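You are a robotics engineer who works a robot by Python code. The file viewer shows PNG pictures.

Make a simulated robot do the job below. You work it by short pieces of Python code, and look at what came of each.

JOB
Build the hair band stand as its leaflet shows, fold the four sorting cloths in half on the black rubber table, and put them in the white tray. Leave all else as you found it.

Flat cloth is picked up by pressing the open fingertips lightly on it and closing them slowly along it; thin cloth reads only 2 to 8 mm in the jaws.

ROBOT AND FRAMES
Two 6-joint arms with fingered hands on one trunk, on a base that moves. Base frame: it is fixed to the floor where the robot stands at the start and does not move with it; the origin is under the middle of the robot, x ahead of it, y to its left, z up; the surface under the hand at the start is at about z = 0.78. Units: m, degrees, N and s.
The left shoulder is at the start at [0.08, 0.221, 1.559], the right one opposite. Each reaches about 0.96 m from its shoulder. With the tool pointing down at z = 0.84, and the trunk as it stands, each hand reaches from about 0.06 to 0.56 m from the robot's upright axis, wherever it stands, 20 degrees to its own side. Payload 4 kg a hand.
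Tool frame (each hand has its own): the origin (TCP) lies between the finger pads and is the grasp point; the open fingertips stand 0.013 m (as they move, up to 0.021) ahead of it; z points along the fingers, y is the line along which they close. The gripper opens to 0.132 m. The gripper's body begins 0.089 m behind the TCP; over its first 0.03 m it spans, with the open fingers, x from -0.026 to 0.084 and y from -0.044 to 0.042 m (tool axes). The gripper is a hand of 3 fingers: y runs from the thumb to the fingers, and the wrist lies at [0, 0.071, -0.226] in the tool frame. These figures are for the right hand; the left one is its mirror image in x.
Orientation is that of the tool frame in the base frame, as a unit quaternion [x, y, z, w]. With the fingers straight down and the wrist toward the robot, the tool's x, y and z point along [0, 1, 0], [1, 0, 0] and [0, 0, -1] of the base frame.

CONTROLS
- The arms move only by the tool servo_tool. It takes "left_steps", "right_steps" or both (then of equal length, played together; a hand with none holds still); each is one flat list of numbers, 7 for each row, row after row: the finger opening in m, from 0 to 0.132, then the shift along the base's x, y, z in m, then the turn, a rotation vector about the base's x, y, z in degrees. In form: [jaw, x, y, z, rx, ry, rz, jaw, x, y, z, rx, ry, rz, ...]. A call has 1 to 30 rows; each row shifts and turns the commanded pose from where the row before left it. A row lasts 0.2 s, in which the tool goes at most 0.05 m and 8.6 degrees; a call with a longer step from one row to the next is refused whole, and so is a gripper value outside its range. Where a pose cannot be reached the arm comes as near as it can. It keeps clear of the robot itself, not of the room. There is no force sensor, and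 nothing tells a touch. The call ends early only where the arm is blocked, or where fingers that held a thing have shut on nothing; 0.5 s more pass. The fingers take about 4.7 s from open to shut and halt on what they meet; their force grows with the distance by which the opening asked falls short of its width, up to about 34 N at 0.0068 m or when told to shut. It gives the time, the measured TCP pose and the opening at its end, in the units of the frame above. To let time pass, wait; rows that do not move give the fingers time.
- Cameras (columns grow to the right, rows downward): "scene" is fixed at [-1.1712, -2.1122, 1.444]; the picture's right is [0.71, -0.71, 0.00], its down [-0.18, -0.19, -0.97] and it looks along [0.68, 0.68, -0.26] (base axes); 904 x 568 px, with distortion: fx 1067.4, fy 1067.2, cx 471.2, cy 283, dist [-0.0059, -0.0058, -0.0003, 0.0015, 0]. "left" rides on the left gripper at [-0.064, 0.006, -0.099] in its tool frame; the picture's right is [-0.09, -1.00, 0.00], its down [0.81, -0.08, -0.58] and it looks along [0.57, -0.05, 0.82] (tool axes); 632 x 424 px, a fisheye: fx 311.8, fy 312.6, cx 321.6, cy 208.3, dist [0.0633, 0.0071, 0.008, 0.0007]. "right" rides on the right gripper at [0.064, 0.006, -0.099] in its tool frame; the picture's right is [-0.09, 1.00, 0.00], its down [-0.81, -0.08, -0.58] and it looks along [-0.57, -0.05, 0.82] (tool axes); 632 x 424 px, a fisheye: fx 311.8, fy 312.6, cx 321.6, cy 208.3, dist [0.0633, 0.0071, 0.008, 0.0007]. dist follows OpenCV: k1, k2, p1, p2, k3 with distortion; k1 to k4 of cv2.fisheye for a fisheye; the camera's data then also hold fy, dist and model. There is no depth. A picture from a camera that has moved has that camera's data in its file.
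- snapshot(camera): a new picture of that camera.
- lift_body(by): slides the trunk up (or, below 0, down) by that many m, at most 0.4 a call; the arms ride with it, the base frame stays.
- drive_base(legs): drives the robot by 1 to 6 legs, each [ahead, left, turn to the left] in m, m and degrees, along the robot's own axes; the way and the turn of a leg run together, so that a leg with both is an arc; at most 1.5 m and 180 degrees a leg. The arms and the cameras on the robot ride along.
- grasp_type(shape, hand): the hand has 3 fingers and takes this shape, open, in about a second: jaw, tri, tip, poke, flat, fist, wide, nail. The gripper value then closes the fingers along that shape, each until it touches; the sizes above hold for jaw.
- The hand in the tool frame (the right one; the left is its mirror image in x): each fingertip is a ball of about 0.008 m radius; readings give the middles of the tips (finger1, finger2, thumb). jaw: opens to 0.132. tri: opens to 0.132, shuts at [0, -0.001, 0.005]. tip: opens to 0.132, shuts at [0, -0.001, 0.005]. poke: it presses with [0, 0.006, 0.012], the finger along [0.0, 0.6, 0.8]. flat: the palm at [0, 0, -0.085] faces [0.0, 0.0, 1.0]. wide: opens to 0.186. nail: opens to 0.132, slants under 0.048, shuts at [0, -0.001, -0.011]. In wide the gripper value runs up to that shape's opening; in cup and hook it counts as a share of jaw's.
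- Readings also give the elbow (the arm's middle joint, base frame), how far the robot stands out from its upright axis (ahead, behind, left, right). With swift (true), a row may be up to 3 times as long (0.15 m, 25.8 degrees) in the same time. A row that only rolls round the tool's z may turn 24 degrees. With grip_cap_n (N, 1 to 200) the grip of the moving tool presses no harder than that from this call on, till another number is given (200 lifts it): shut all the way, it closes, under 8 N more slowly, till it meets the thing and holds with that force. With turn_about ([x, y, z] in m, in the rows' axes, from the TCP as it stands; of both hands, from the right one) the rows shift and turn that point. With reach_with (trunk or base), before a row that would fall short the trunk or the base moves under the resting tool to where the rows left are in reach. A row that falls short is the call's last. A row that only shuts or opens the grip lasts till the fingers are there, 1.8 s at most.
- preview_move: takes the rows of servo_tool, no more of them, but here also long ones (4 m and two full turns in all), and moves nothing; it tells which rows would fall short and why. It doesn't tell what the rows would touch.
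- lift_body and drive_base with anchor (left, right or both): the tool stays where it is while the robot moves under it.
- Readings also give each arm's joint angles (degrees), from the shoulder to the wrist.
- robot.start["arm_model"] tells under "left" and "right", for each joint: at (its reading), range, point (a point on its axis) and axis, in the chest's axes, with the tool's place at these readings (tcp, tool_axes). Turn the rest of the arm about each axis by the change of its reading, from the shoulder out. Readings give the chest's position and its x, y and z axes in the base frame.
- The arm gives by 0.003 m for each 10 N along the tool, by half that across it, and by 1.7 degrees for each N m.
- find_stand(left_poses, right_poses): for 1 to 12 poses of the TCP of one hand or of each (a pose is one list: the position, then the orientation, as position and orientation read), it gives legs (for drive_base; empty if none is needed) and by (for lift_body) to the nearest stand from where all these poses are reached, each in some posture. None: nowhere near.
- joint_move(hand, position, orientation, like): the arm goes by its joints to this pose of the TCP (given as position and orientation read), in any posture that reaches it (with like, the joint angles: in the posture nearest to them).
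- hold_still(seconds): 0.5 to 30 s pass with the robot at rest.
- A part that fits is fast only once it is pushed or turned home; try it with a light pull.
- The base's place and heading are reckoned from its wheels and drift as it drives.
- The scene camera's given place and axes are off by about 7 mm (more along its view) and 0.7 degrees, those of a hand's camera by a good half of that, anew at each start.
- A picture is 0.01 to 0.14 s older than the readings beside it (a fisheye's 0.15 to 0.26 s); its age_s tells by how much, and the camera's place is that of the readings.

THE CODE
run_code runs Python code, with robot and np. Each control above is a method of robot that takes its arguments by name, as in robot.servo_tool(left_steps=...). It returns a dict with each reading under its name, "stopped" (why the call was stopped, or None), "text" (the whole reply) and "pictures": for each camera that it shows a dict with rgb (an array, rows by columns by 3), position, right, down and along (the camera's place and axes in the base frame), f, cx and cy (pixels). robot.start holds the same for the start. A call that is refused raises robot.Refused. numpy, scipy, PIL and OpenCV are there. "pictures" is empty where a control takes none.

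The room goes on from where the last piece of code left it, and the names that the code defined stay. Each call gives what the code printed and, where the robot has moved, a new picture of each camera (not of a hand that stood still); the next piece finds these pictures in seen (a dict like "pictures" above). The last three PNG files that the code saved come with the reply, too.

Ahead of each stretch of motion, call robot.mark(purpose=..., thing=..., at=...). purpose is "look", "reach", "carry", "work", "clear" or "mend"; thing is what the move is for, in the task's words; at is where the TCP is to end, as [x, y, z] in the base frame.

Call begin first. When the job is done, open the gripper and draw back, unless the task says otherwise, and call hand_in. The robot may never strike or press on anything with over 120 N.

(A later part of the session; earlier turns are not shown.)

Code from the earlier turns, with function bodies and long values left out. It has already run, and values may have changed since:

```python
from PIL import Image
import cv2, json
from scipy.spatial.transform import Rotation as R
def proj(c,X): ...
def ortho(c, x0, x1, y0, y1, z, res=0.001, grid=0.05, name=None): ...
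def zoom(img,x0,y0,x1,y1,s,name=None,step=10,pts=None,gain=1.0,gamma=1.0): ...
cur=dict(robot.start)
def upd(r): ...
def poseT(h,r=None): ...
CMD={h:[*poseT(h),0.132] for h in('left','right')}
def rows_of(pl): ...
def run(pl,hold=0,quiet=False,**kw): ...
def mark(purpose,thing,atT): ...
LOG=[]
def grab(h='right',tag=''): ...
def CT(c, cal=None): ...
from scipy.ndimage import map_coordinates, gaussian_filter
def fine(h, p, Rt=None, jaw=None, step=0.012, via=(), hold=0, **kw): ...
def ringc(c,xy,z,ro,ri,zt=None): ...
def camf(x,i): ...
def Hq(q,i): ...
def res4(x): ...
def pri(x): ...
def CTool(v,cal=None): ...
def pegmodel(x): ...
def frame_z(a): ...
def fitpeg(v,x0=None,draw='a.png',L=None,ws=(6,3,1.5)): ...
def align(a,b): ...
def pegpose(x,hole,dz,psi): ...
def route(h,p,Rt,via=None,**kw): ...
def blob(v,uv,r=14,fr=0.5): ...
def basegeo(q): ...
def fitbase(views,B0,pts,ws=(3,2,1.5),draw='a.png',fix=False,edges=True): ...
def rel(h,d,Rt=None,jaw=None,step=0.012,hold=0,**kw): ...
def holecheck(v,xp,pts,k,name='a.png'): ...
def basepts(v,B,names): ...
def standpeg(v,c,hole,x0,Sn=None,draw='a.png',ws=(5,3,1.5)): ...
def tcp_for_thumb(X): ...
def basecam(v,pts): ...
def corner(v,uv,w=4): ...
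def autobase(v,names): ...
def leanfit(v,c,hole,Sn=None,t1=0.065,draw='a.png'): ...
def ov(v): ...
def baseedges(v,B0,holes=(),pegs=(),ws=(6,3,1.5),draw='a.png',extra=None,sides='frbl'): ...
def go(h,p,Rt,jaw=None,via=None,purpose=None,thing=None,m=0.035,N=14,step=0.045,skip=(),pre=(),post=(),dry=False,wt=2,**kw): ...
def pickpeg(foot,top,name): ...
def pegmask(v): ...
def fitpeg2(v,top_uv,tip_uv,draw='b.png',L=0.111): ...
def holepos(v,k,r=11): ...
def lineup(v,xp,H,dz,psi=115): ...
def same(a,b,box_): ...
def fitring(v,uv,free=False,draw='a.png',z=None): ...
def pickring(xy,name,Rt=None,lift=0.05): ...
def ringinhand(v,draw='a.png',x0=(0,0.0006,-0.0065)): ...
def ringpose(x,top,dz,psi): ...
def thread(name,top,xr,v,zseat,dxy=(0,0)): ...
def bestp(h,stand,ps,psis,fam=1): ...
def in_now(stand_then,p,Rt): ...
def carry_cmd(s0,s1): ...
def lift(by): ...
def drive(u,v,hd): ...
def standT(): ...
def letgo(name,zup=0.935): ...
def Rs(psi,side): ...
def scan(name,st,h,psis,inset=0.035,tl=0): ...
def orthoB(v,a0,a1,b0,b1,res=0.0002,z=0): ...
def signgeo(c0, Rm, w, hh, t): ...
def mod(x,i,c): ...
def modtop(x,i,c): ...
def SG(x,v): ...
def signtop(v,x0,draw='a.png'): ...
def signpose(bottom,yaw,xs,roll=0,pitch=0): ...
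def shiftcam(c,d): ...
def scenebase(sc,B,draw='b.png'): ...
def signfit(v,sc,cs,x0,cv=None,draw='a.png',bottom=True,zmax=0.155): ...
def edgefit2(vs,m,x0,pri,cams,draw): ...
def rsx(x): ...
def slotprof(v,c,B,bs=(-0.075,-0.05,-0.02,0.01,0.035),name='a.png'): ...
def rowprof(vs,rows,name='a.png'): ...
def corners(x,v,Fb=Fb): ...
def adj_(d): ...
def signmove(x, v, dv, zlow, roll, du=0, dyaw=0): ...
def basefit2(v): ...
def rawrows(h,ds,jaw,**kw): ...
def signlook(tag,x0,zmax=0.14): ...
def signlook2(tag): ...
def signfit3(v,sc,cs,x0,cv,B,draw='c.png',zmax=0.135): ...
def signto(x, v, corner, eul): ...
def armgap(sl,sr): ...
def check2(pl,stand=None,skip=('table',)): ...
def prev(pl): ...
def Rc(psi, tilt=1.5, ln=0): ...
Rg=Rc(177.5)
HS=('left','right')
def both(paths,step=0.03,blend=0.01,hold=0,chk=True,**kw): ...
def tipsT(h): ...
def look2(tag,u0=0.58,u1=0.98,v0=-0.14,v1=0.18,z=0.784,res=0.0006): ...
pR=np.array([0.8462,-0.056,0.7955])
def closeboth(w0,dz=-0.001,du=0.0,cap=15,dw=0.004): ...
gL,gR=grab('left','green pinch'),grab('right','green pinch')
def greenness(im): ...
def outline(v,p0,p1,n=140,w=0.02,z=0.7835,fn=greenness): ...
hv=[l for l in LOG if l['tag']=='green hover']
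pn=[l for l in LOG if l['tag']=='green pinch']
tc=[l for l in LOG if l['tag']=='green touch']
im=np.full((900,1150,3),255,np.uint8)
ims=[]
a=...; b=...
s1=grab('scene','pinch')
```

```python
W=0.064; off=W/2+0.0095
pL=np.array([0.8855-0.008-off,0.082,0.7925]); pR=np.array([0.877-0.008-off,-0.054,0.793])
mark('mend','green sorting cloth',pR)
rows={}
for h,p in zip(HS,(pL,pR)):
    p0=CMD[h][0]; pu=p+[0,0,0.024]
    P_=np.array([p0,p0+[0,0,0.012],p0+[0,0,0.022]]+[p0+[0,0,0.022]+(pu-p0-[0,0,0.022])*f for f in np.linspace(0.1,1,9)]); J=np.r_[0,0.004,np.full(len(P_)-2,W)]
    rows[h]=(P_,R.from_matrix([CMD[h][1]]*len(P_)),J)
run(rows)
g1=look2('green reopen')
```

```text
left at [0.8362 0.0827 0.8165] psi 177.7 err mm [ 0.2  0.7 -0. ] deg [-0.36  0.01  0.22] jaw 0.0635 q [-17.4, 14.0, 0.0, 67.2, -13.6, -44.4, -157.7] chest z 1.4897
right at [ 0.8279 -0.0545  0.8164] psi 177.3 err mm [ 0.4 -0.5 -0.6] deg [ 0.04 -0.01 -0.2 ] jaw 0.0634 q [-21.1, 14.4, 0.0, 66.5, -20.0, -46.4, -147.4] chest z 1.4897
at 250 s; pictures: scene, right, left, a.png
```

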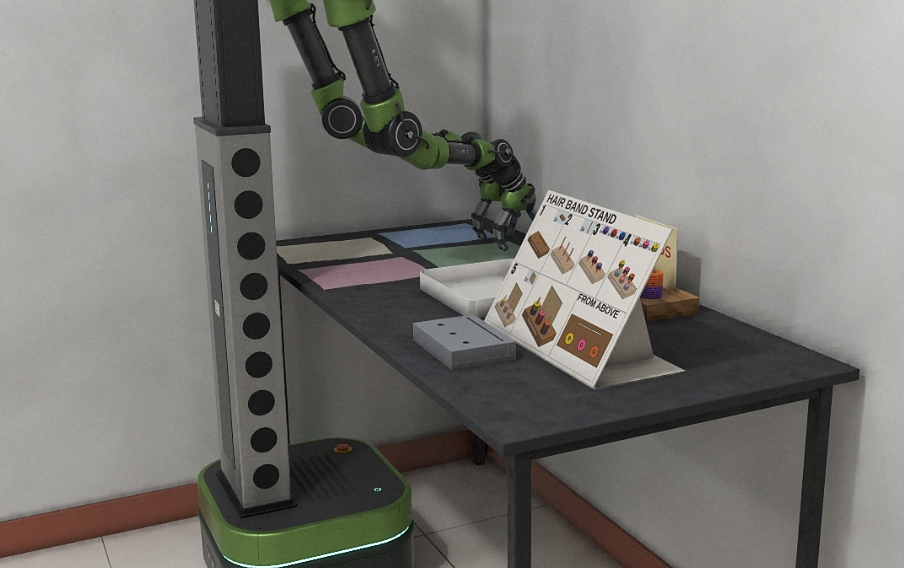

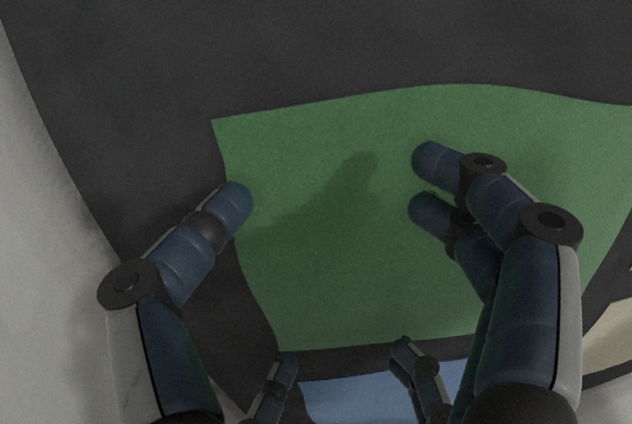

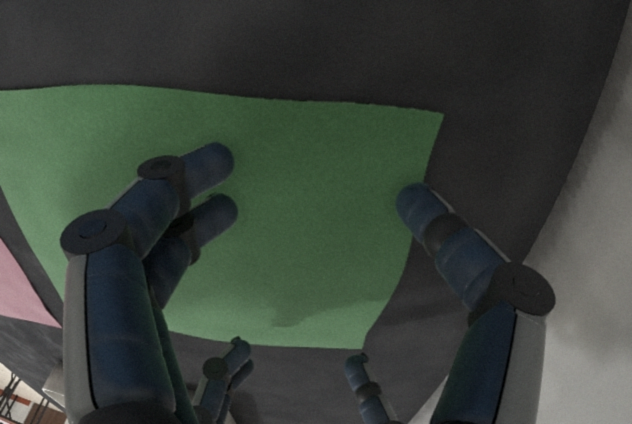

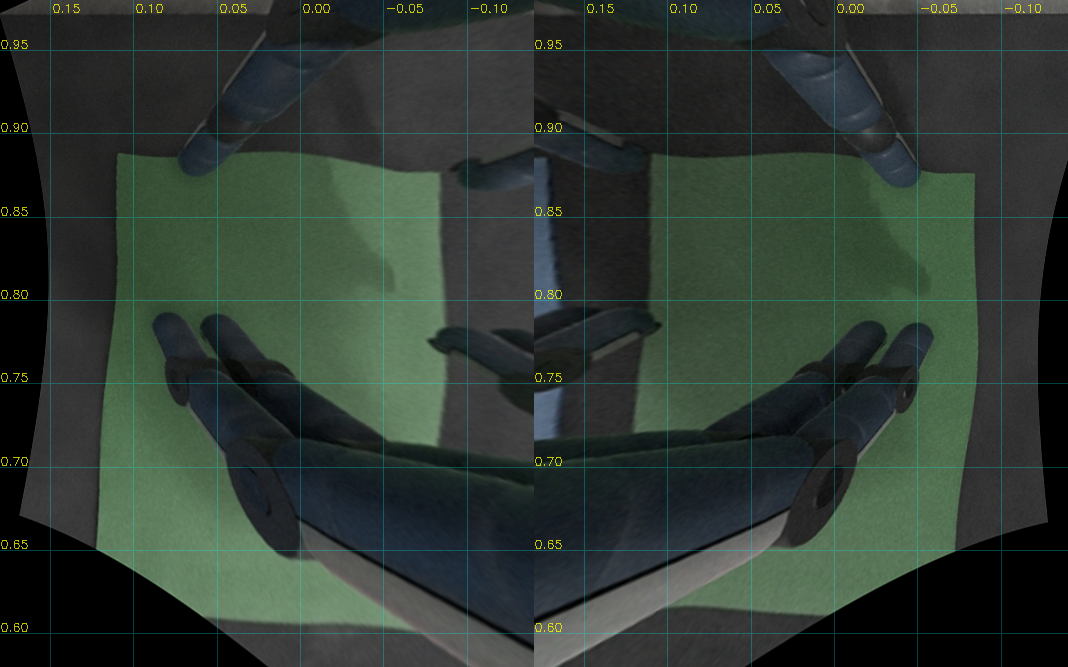

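```python
def downto(ps,w,hs=HS):
    rows={}
    for h,p in zip(hs,ps):
        p0=CMD[h][0]; p=np.array(p); P_=[p0]; dz=p0[2]-p[2]
        if dz>0.035: P_+= [p0+(p+[0,0,0.03]-p0)*0.6,p+[0,0,0.022]]
        P_+=[p+[0,0,0.011],p+[0,0,0.004],p,p]; P_=np.array(P_); rows[h]=(P_,R.from_matrix([CMD[h][1]]*len(P_)),np.full(len(P_),w))
    run(rows)
    for h in hs: print(h,np.round(tipsT(h),4).tolist())
def jaws(ws,hs=HS,d=(0,0,0),**kw):
    n=len(ws); r=run({h:(CMD[h][0]+np.outer(np.linspace(0,1,n+1),d),R.from_matrix([CMD[h][1]]*(n+1)),np.r_[CMD[h][2],ws]) for h in hs},**kw)
    for h in hs: print(h,cur[h+'_gripper_width'],np.round(tipsT(h),4).tolist())
    print('t',cur['t']); return r
mark('reach','green sorting cloth',pR)
downto((pL,pR),W); t0=(grab('left','touch2'),grab('right','touch2'))
mark('work','green sorting cloth',pR)
jaws([0.060,0.056,0.052,0.048,0.044]); t1=(grab('left','close1'),grab('right','close1'))
def strip(vs,name='a.png',s=1.0,gamma=0.7):
    Image.fromarray(np.vstack([np.hstack([zoom(v[0],60,60,560,424,s,step=0,gamma=gamma),zoom(v[1],80,60,580,424,s,step=0,gamma=gamma)]) for v in vs])).save(name)
strip([t0,t1],s=1.15)
```

```text
left at [0.8371 0.0823 0.7953] psi 177.7 err mm [1.1 0.3 2.8] deg [-0.38 -0.4   0.22] jaw 0.0632 q [-17.5, 15.3, 0.0, 61.4, -15.1, -39.7, -155.8] chest z 1.4899
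right at [ 0.8281 -0.0548  0.7949] psi 177.3 err mm [ 0.6 -0.8  1.9] deg [-0.14 -0.44 -0.2 ] jaw 0.063 q [-21.1, 15.7, 0.0, 60.8, -22.0, -42.0, -144.8] chest z 1.4899
left [[0.7974, 0.0952, 0.7908], [0.7967, 0.0723, 0.7903], [0.8781, 0.08, 0.7908]]
right [[0.7869, -0.0653, 0.7913], [0.7885, -0.0407, 0.7898], [0.8678, -0.057, 0.7906]]
STOPPED stopped in row 2 (right hand): the held thing left the tool; the commanded pose is now the measured one
t: 252.9
left_position: [0.8166, -0.1923, 0.7959]
left_orientation: [-0.565, 0.825, 0.007, -0.008]
left_gripper_width: 0.0595
left_shape: jaw
left_fingertips: [[-0.0122, 0.0362, 0.0051], [0.0116, 0.0361, 0.0049], [0.0006, -0.0412, 0.0037]]
left_joint angles: [-17.5, 15.0, 0.0, 62.0, -14.9, -40.2, -156.0]
left_elbow: [0.495, 0.028, 1.138]
right_position: [0.7649, -0.3195, 0.7954]
right_orientation: [-0.562, 0.827, 0.006, -0.005]
right_gripper_width: 0.0562
right_shape: jaw
right_fingertips: [[0.0119, 0.0359, 0.0046], [-0.0119, 0.0358, 0.0055], [-0.0003, -0.0382, 0.0035]]
right_joint angles: [-21.2, 15.5, 0.0, 61.2, -22.0, -42.1, -144.8]
right_elbow: [0.378, -0.304, 1.139]
left joints allow a turn about the tool's z of: [10.0, -60.0]
right joints allow a turn about the tool's z of: [50.0, -10.0]
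trunk travel left (down, up): [-0.742, 0.098]
robot x, y, heading: [0.236, -0.0732, -19.3]
stands out: [0.66, 0.29, 0.31, 0.31]
chest position: [0.2405, -0.0739, 1.4897]
chest axes: [[0.9432, -0.3323, -0.0012], [0.3323, 0.9432, -0.0001], [0.0011, -0.0003, 1.0]]
stopped in row 2 (right hand): the held thing left the tool; the commanded pose is now the measured one
left at [0.8349 0.0826 0.7959] psi 177.7 err mm [0. 0. 0.] deg [0. 0. 0.] jaw 0.0595 q [-17.5, 15.0, 0.0, 62.0, -14.9, -40.2, -156.0] chest z 1.4897
right at [ 0.8272 -0.0545  0.7954] psi 177.3 err mm [0. 0. 0.] deg [0. 0. 0.] jaw 0.0562 q [-21.2, 15.5, 0.0, 61.2, -22.0, -42.1, -144.8] chest z 1.4897
left 0.0595 [[0.7991, 0.0962, 0.7915], [0.7982, 0.0724, 0.7918], [0.8759, 0.0803, 0.7914]]
right 0.0562 [[0.7907, -0.0647, 0.7914], [0.7919, -0.0409, 0.7904], [0.8653, -0.056, 0.7913]]
t 252.9
at 253 s; pictures: scene, right, left, a.png
```

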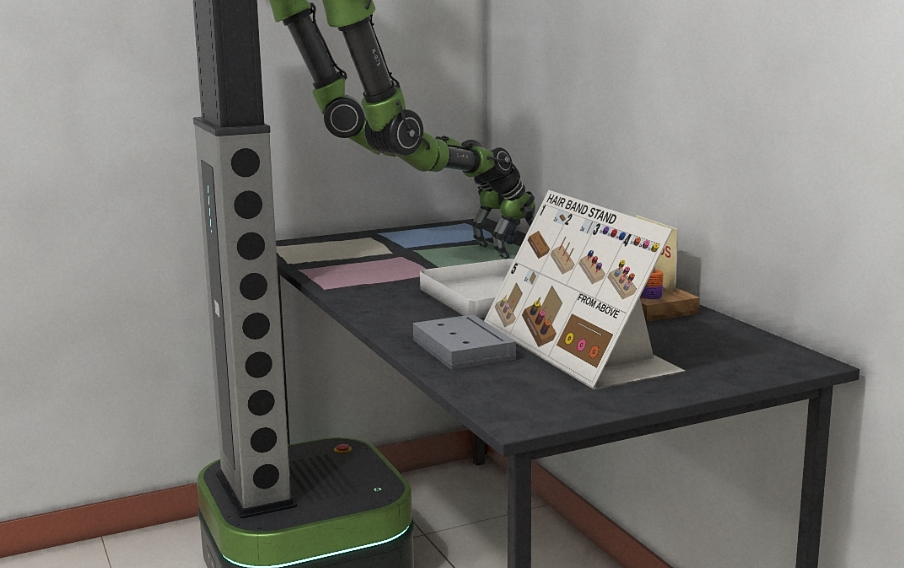

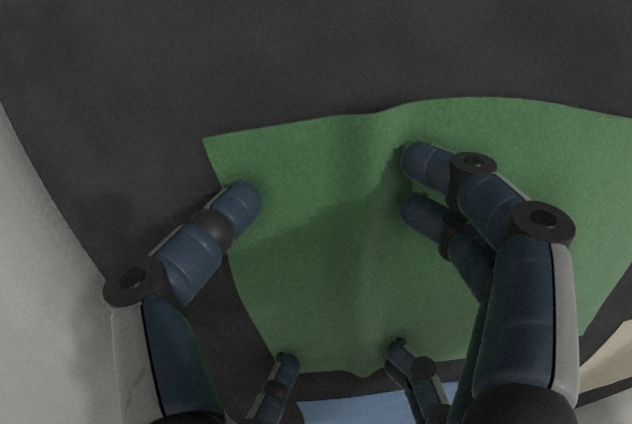

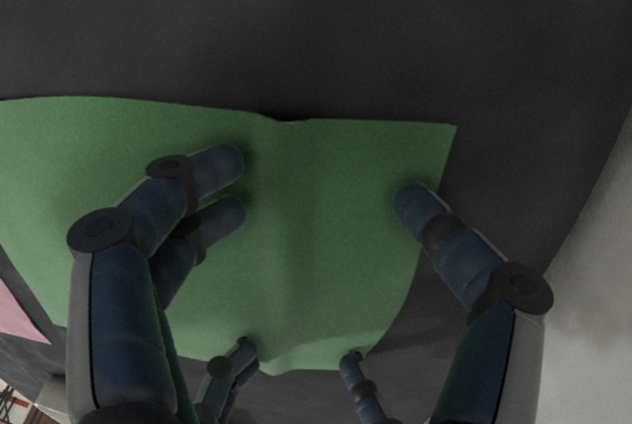

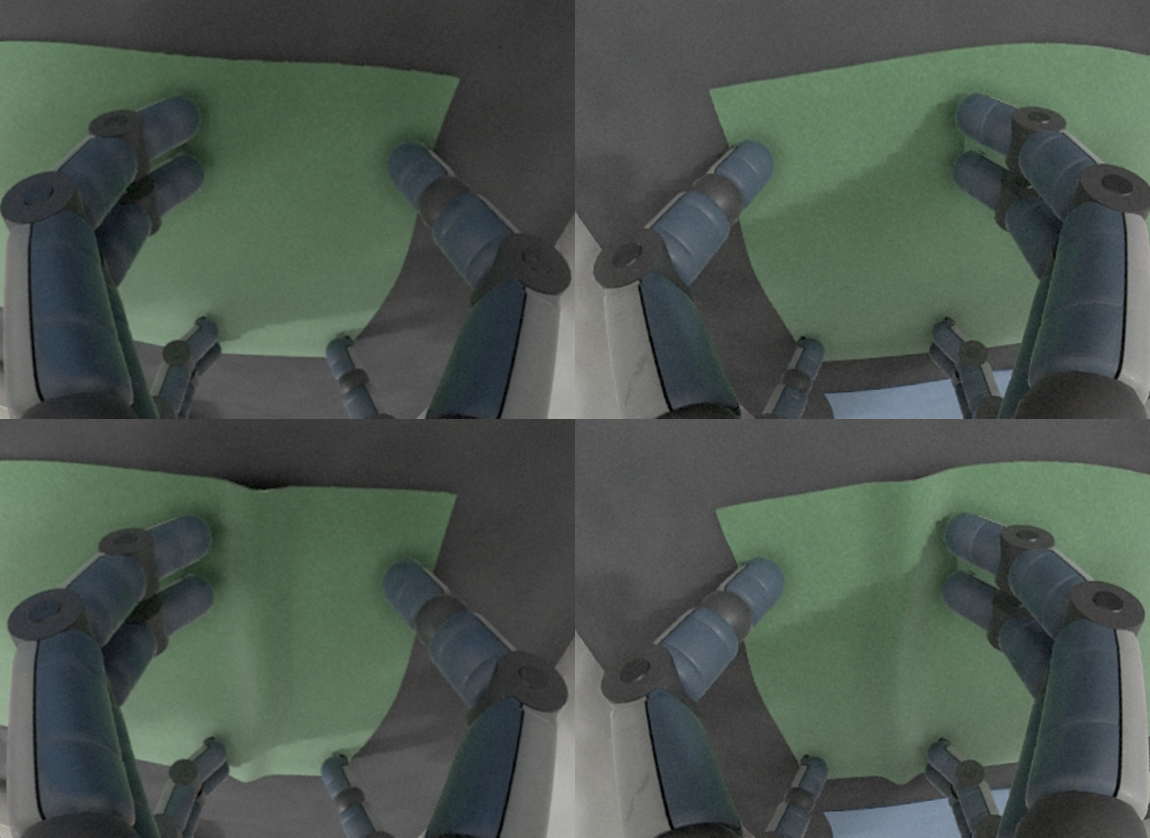

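```python
CMD['left'][2]=0.0595; CMD['right'][2]=0.056
for h in HS: CMD[h][1]=poseT(h)[1]
def pressclose(ws,z,hs=HS,d=(0,0,0),**kw):
    n=len(ws); pl={}
    for h in hs:
        P_=CMD[h][0]+np.outer(np.linspace(0,1,n+1),d); P_[1:,2]=z[h]; pl[h]=(P_,R.from_matrix([CMD[h][1]]*(n+1)),np.r_[CMD[h][2],ws])
    rw={h:rows_of(v) for h,v in pl.items()}
    r=upd(robot.servo_tool(**{h+'_steps':[float(x) for x in v.ravel()] for h,v in rw.items()},**kw))
    for h in hs:
        CMD[h]=[pl[h][0][-1].copy(),CMD[h][1],ws[-1]] if not r['stopped'] else [*poseT(h),cur[h+'_gripper_width']]
        print(h,cur[h+'_gripper_width'],np.round(poseT(h)[0],4),np.round(tipsT(h),4).tolist())
    print('t',cur['t'],r['stopped']); return r
ZP={'left':0.7935,'right':0.7935}
r=pressclose([0.052,0.047,0.042,0.037,0.032,0.027],ZP); t2=(grab('left','close2'),grab('right','close2')); strip([t2],s=1.15)
```

```text
left 0.0284 [0.8352 0.0822 0.7952] [[0.8137, 0.0954, 0.7901], [0.8116, 0.071, 0.7895], [0.8574, 0.0816, 0.7905]]
right 0.0283 [ 0.8272 -0.0547  0.7948] [[0.8039, -0.0649, 0.7891], [0.8057, -0.042, 0.7901], [0.8494, -0.0567, 0.7899]]
t 257.6 None
at 258 s; pictures: scene, right, left, a.png
```

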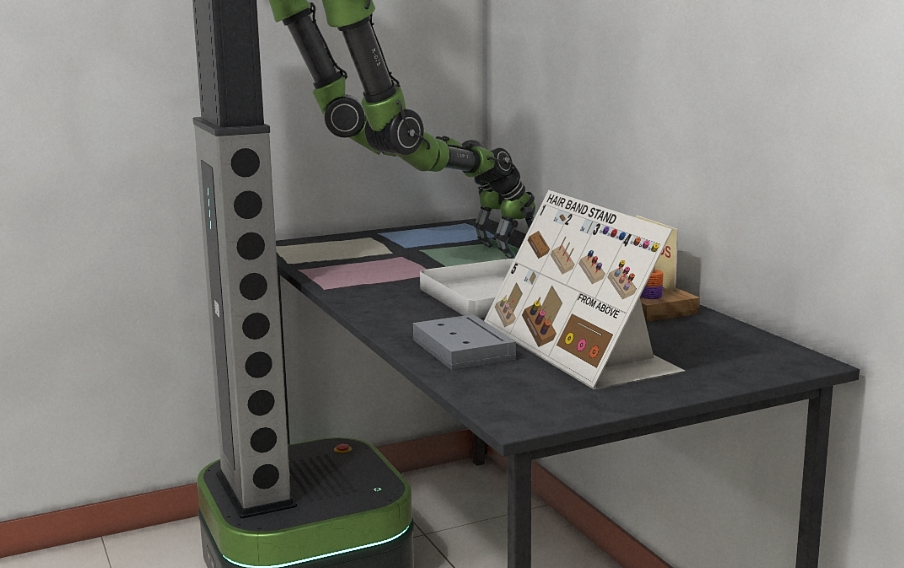

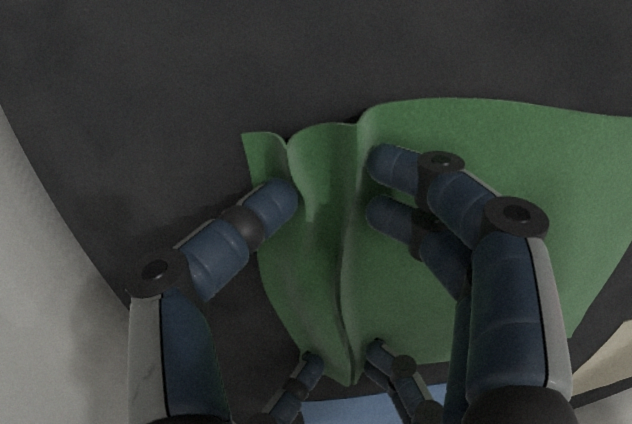

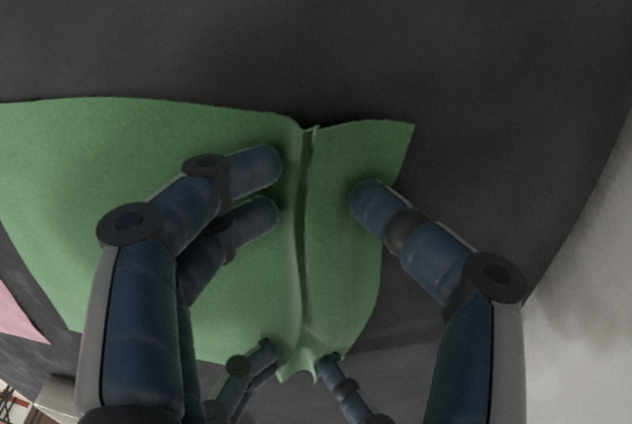

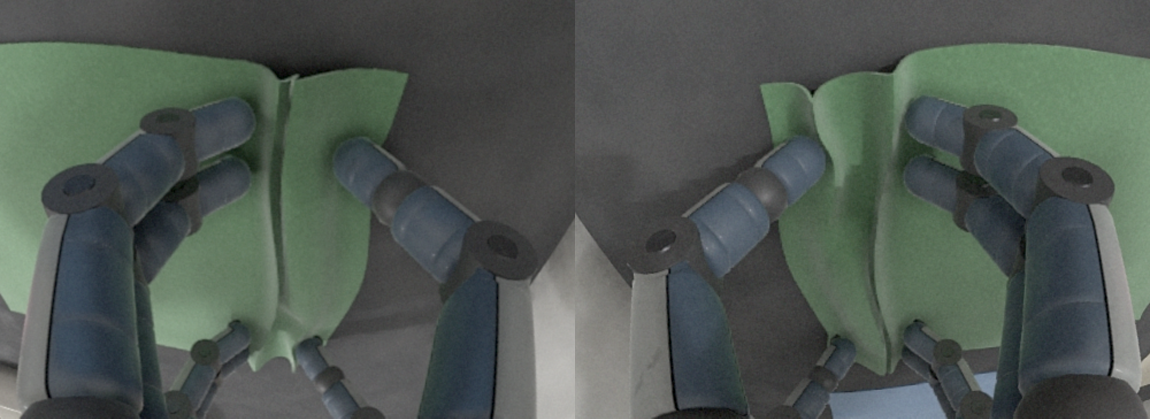

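```python
r=pressclose([0.021,0.014,0.0,0.0],ZP); t3=(grab('left','close3'),grab('right','close3')); strip([t3],s=1.15)
```

```text
left 0.0127 [0.8353 0.0821 0.7929] [[0.8272, 0.0938, 0.7908], [0.8268, 0.0704, 0.7908], [0.8435, 0.0819, 0.7929]]
right 0.0098 [ 0.8275 -0.0547  0.7933] [[0.8168, -0.066, 0.7899], [0.821, -0.0427, 0.7903], [0.8358, -0.0552, 0.7918]]
t 259.4 None
at 259 s; pictures: scene, right, left, a.png
```

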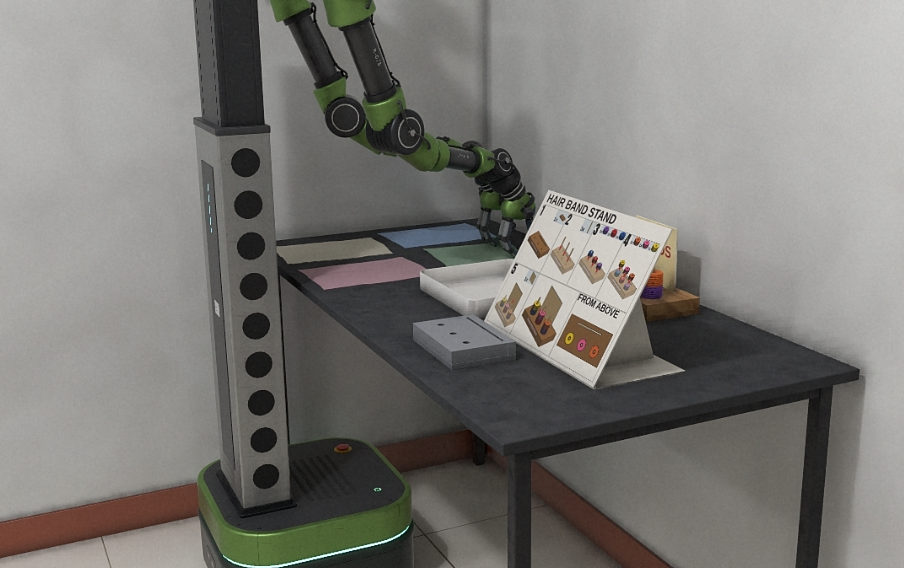

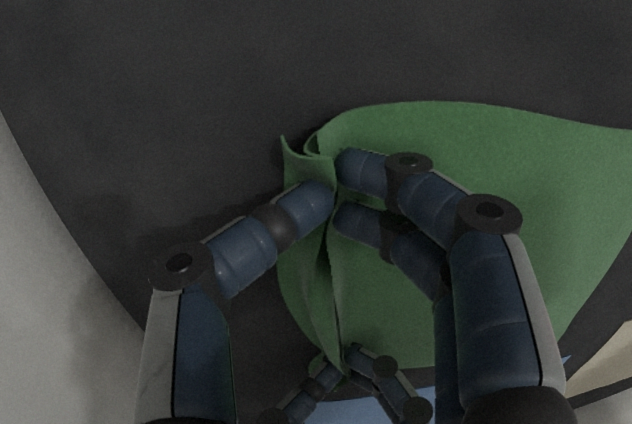

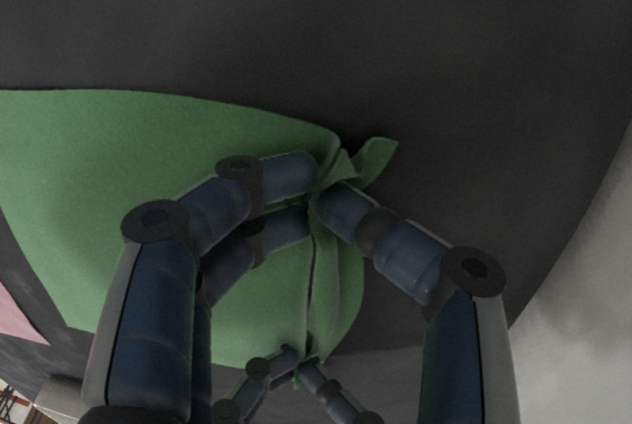

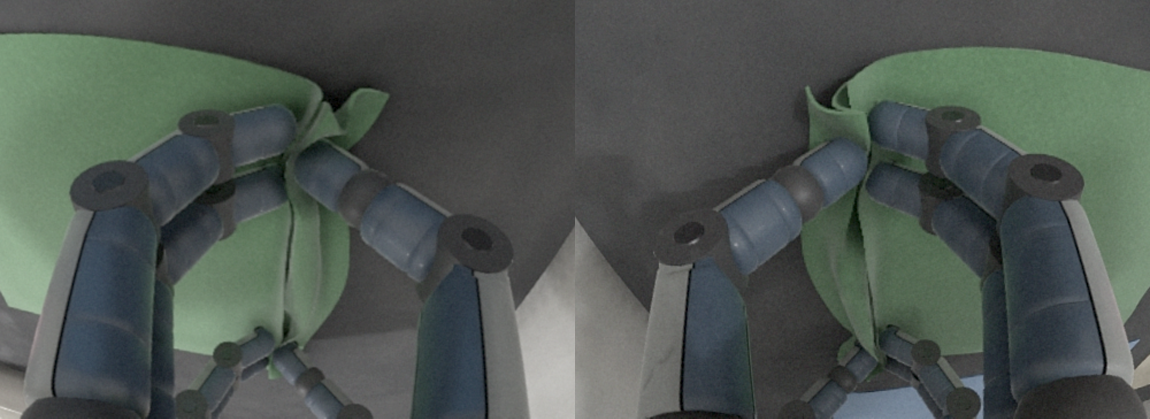

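```python
mark('mend','green sorting cloth',CMD['right'][0]+[0.032,0,0])
dirn=-CMD['right'][1][:,1]*[1,1,0]
ZP={'left':0.7925,'right':0.7928}
r=pressclose(list(np.linspace(0.005,0.066,13))+[0.066],ZP,d=dirn*0.034); t4=look2('spread'); strip([t4],s=1.15,name='b.png')
```

```text
left 0.0688 [0.87   0.0806 0.7946] [[0.8277, 0.0941, 0.7912], [0.8277, 0.0705, 0.7895], [0.9147, 0.0785, 0.7896]]
right 0.0634 [ 0.8634 -0.0557  0.7944] [[0.8222, -0.0656, 0.7896], [0.8246, -0.0419, 0.7896], [0.9043, -0.0578, 0.7899]]
t 262.8 None
at 263 s; pictures: scene, right, left, a.png, b.png
```

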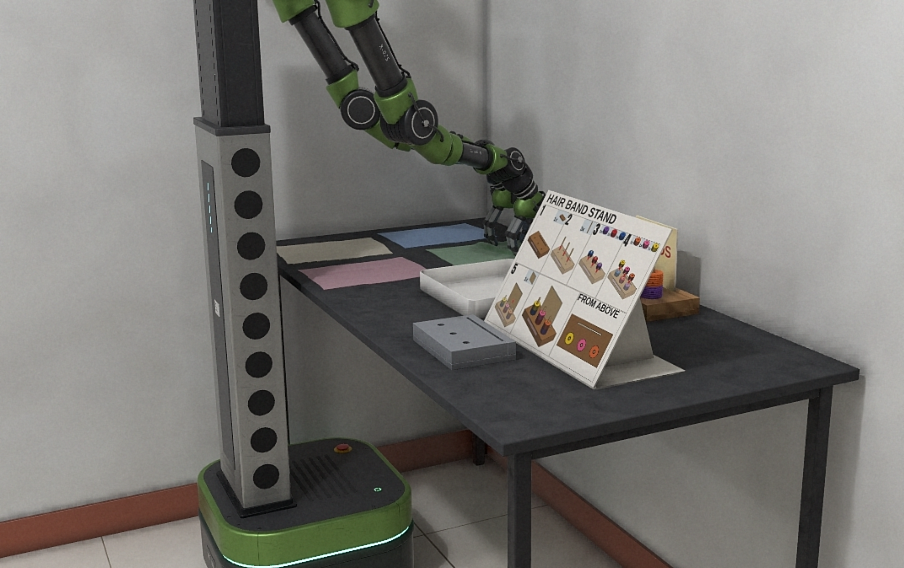

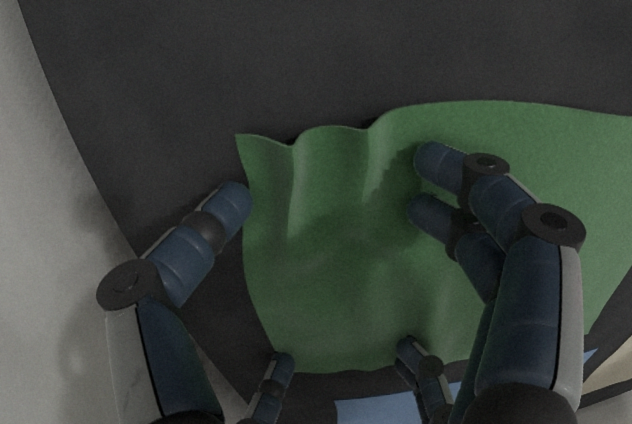

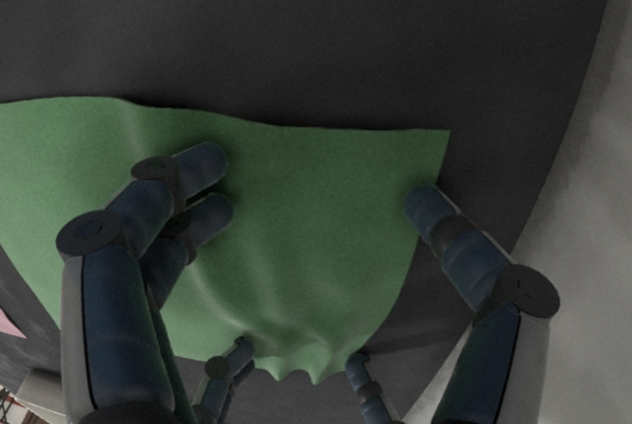

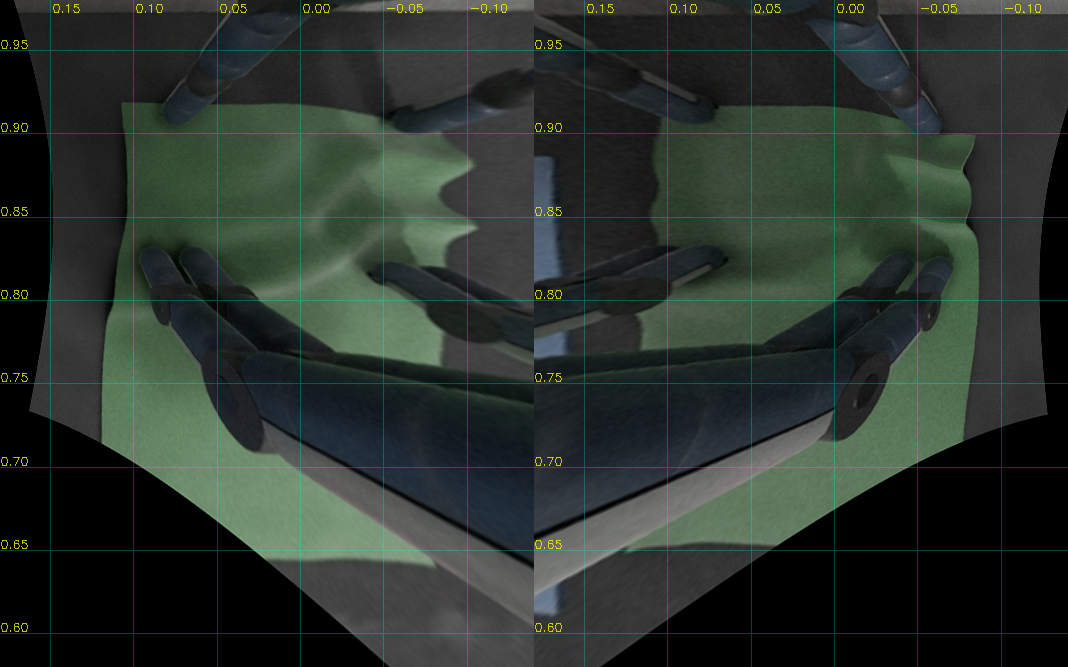

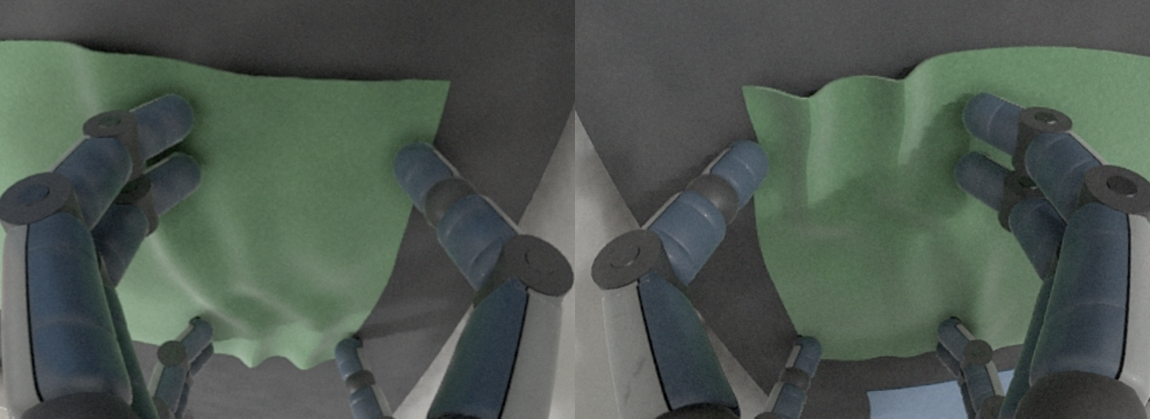

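```python
W=0.026; off=W/2+0.0095
for h in HS: CMD[h][1]=Rg
pL=np.array([0.9155-off,0.080,0.7925]); pR=np.array([0.9025-off,-0.055,0.7928])
mark('reach','green sorting cloth',pR)
rs={h:poseT(h)[1] for h in HS}
rows={}
for h,p in zip(HS,(pL,pR)):
    p0=CMD[h][0]; pu=p+[0,0,0.022]; up=p0+[0,0,0.021]
    P_=np.array([p0,p0+[0,0,0.012],up]+[up+(pu-up)*f for f in np.linspace(1/7,1,7)]); J=np.r_[0.066,0.066,np.full(len(P_)-2,W)]
    rows[h]=(P_,R.from_matrix([Rg]*len(P_)),J)
run(rows)
g2=look2('green reset',u0=0.8,u1=0.96,res=0.0006)
```

```text
STOPPED stopped in row 7 (left hand): the held thing left the tool; the commanded pose is now the measured one
t: 264.8
left_position: [0.8657, -0.2119, 0.8124]
left_orientation: [-0.565, 0.825, 0.009, -0.01]
left_gripper_width: 0.0248
left_shape: jaw
left_fingertips: [[-0.0117, 0.0208, 0.0054], [0.0115, 0.0198, 0.0058], [0.0, -0.0222, 0.004]]
left_joint angles: [-16.0, 23.9, 0.0, 51.9, -13.8, -38.8, -157.8]
left_elbow: [0.54, -0.0, 1.162]
right_position: [0.8108, -0.3356, 0.8128]
right_orientation: [-0.562, 0.827, 0.009, -0.006]
right_gripper_width: 0.0252
right_shape: jaw
right_fingertips: [[0.0111, 0.0214, 0.0062], [-0.0121, 0.0212, 0.0045], [0.0, -0.0221, 0.0041]]
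right_joint angles: [-19.2, 23.1, 0.0, 53.1, -20.5, -41.1, -147.3]
right_elbow: [0.423, -0.309, 1.16]
left joints allow a turn about the tool's z of: [0.0, -50.0]
right joints allow a turn about the tool's z of: [50.0, -10.0]
trunk travel left (down, up): [-0.742, 0.098]
robot x, y, heading: [0.236, -0.0732, -19.3]
stands out: [0.7, 0.29, 0.31, 0.31]
chest position: [0.2434, -0.075, 1.4897]
chest axes: [[0.9432, -0.3323, -0.0033], [0.3323, 0.9432, 0.0], [0.0031, -0.0011, 1.0]]
stopped in row 7 (left hand): the held thing left the tool; the commanded pose is now the measured one
left at [0.8877 0.0799 0.8124] psi 177.7 err mm [0. 0. 0.] deg [0. 0. 0.] jaw 0.0248 q [-16.0, 23.9, 0.0, 51.9, -13.8, -38.8, -157.8] chest z 1.4897
right at [ 0.8758 -0.0549  0.8128] psi 177.3 err mm [0. 0. 0.] deg [0. 0. 0.] jaw 0.0252 q [-19.2, 23.1, 0.0, 53.1, -20.5, -41.1, -147.3] chest z 1.4897
at 265 s; pictures: scene, right, left, a.png
```

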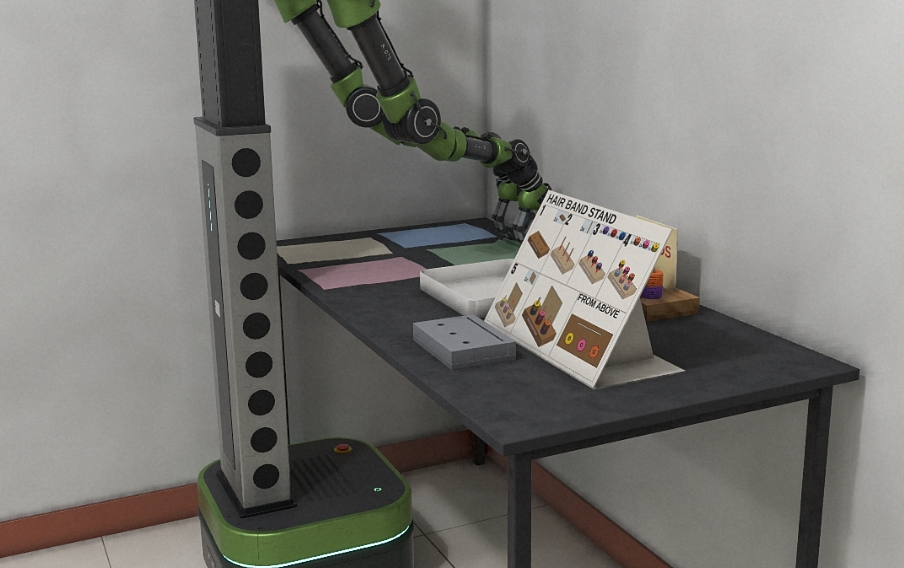

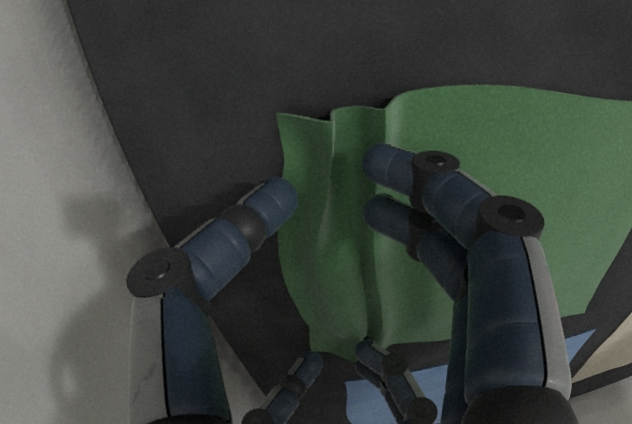

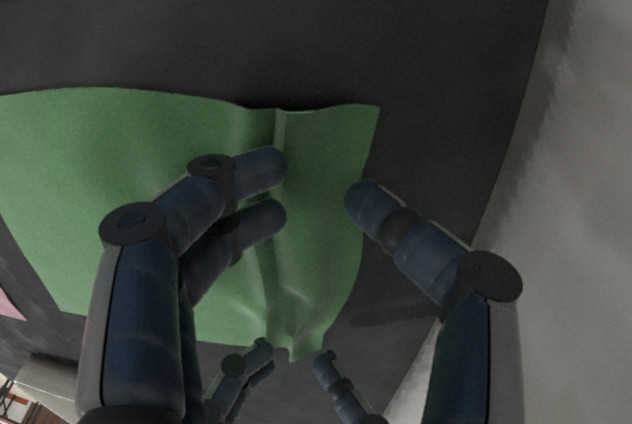

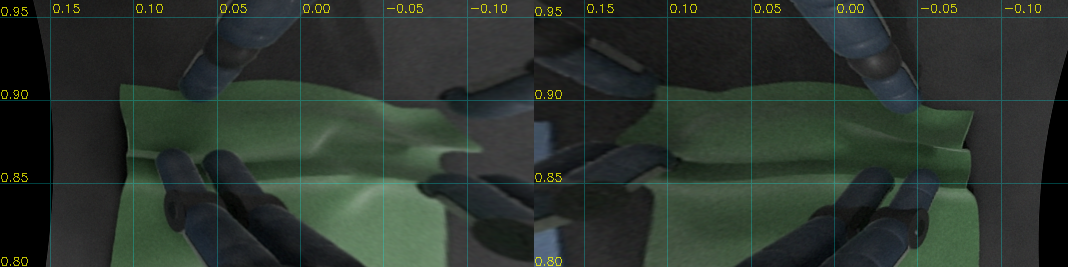

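```python
pL=np.array([0.8685,0.080,0.7930]); pR=np.array([0.878,-0.054,0.7932]); WW={'left':0.025,'right':0.018}
rows={}
for h,p in zip(HS,(pL,pR)):
    p0=CMD[h][0]; pu=np.r_[p[:2],p0[2]+0.002]; P_=np.array([p0,(p0+pu)/2+[0,0,0.002],pu,p+[0,0,0.012],p+[0,0,0.005],p,p]); rows[h]=(P_,R.from_matrix([CMD[h][1]]*len(P_)),np.full(len(P_),WW[h]))
run(rows); t0=(grab('left','touch3'),grab('right','touch3'))
for h in HS: print(h,np.round(tipsT(h),4).tolist())
strip([t0],s=1.15)
```

```text
left at [0.8688 0.0801 0.7952] psi 177.7 err mm [0.3 0.1 2.2] deg [ 0.02 -0.16  0.  ] jaw 0.0257 q [-16.6, 21.5, 0.0, 52.4, -15.1, -36.9, -156.0] chest z 1.4898
right at [ 0.8779 -0.0535  0.7945] psi 177.3 err mm [-0.1  0.5  1.3] deg [-0.14 -0.18  0.  ] jaw 0.0182 q [-19.2, 25.7, 0.0, 45.6, -22.9, -36.5, -144.3] chest z 1.4898
left [[0.8483, 0.0926, 0.7902], [0.8478, 0.0689, 0.7908], [0.8899, 0.0792, 0.7909]]
right [[0.8618, -0.0647, 0.7898], [0.8627, -0.0413, 0.7892], [0.8942, -0.055, 0.7914]]
at 267 s; pictures: scene, right, left, a.png
```

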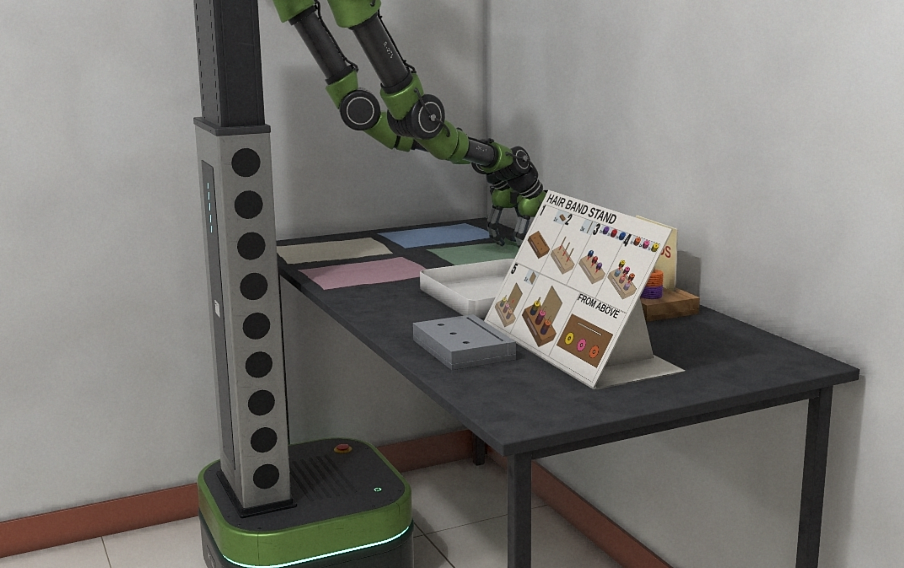

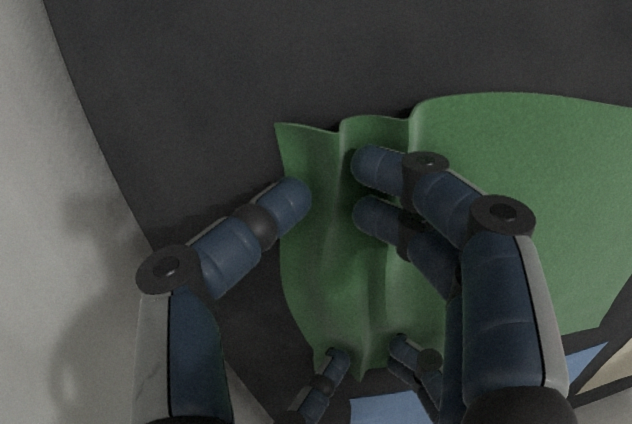

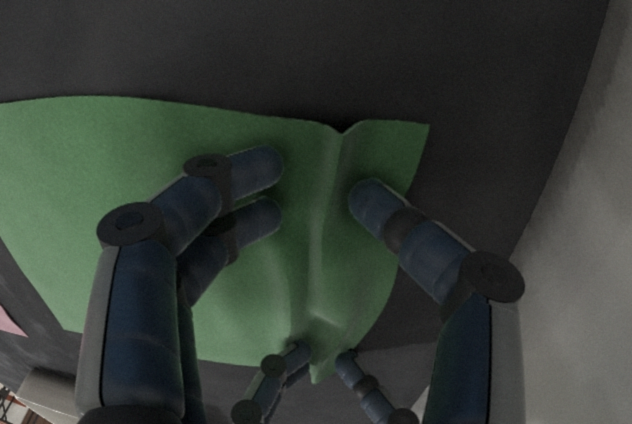

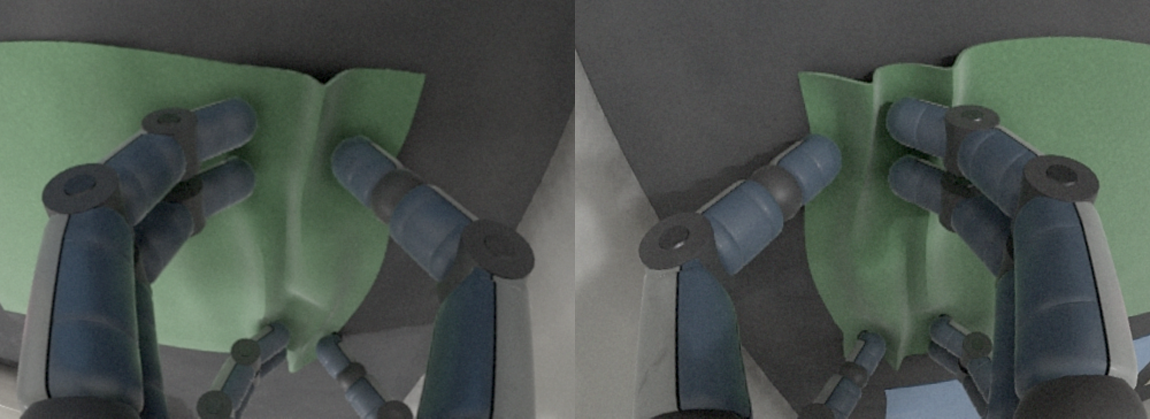

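```python
mark('work','green sorting cloth',pR)
def closeseq(seq,**kw):
    n=len(next(iter(seq.values())))
    r=upd(robot.servo_tool(**{h+'_steps':[float(x) for w in ws for x in (w,0,0,0,0,0,0)] for h,ws in seq.items()},**kw))
    for h in seq:
        if r['stopped']: CMD[h]=[*poseT(h),cur[h+'_gripper_width']]
        else: CMD[h][2]=seq[h][-1]
        print(h,cur[h+'_gripper_width'],np.round(poseT(h)[0],4),np.round(tipsT(h),4).tolist())
    print('t',cur['t'],r['stopped']); return r
closeseq({'left':[0.020,0.015,0.010,0.0,0.0],'right':[0.018,0.013,0.009,0.0,0.0]})
t1=(grab('left','pinch3'),grab('right','pinch3')); strip([t1],s=1.15)
```

```text
left 0.008 [0.8677 0.0801 0.794 ] [[0.8599, 0.0926, 0.7913], [0.8605, 0.0682, 0.7911], [0.874, 0.0797, 0.7932]]
right 0.0061 [ 0.8775 -0.0534  0.7936] [[0.8713, -0.0652, 0.7898], [0.8706, -0.0417, 0.7912], [0.8831, -0.0531, 0.7932]]
t 269.8 None
at 270 s; pictures: scene, right, left, a.png
```

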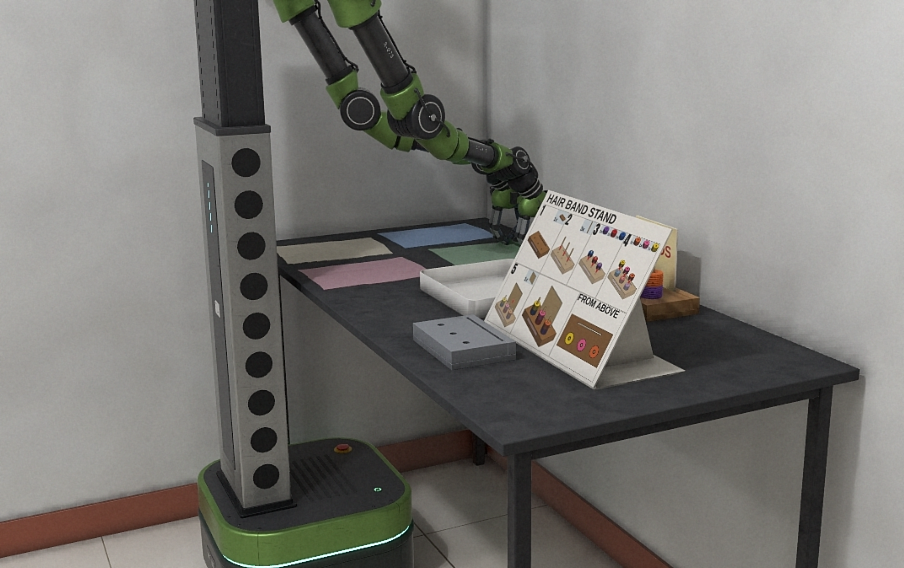

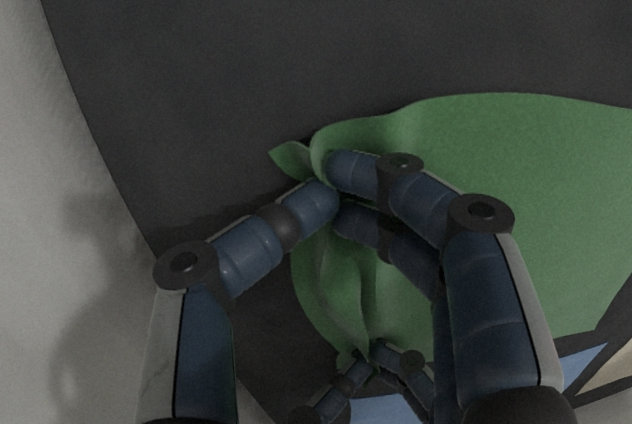

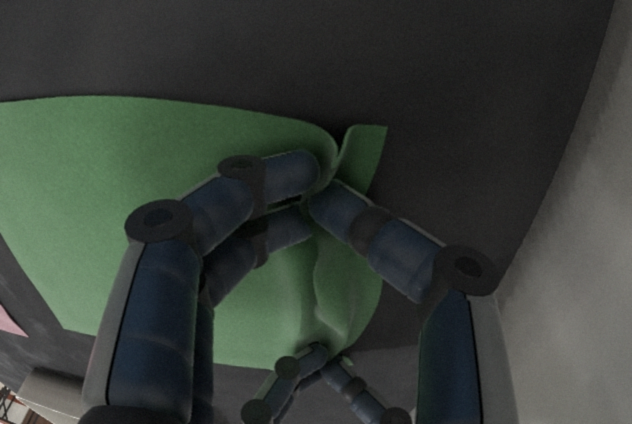

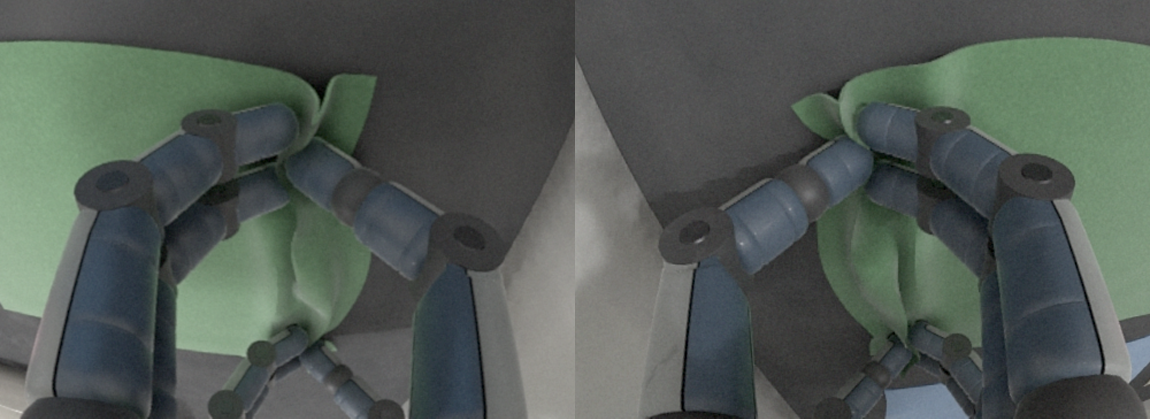

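```python
a=ortho(CT(t1[0]),0.58,0.94,-0.14,0.18,0.784,res=0.0006); b=ortho(CT(t1[1]),0.58,0.94,-0.14,0.18,0.784,res=0.0006); Image.fromarray(np.hstack([a,b])).save('a.png')
s1=grab('scene','pinch3'); ortho(CT(s1),0.25,1.0,-0.2,0.42,0.784,res=0.001,name='b.png')
```

```text
at 270 s; pictures: a.png, b.png
```

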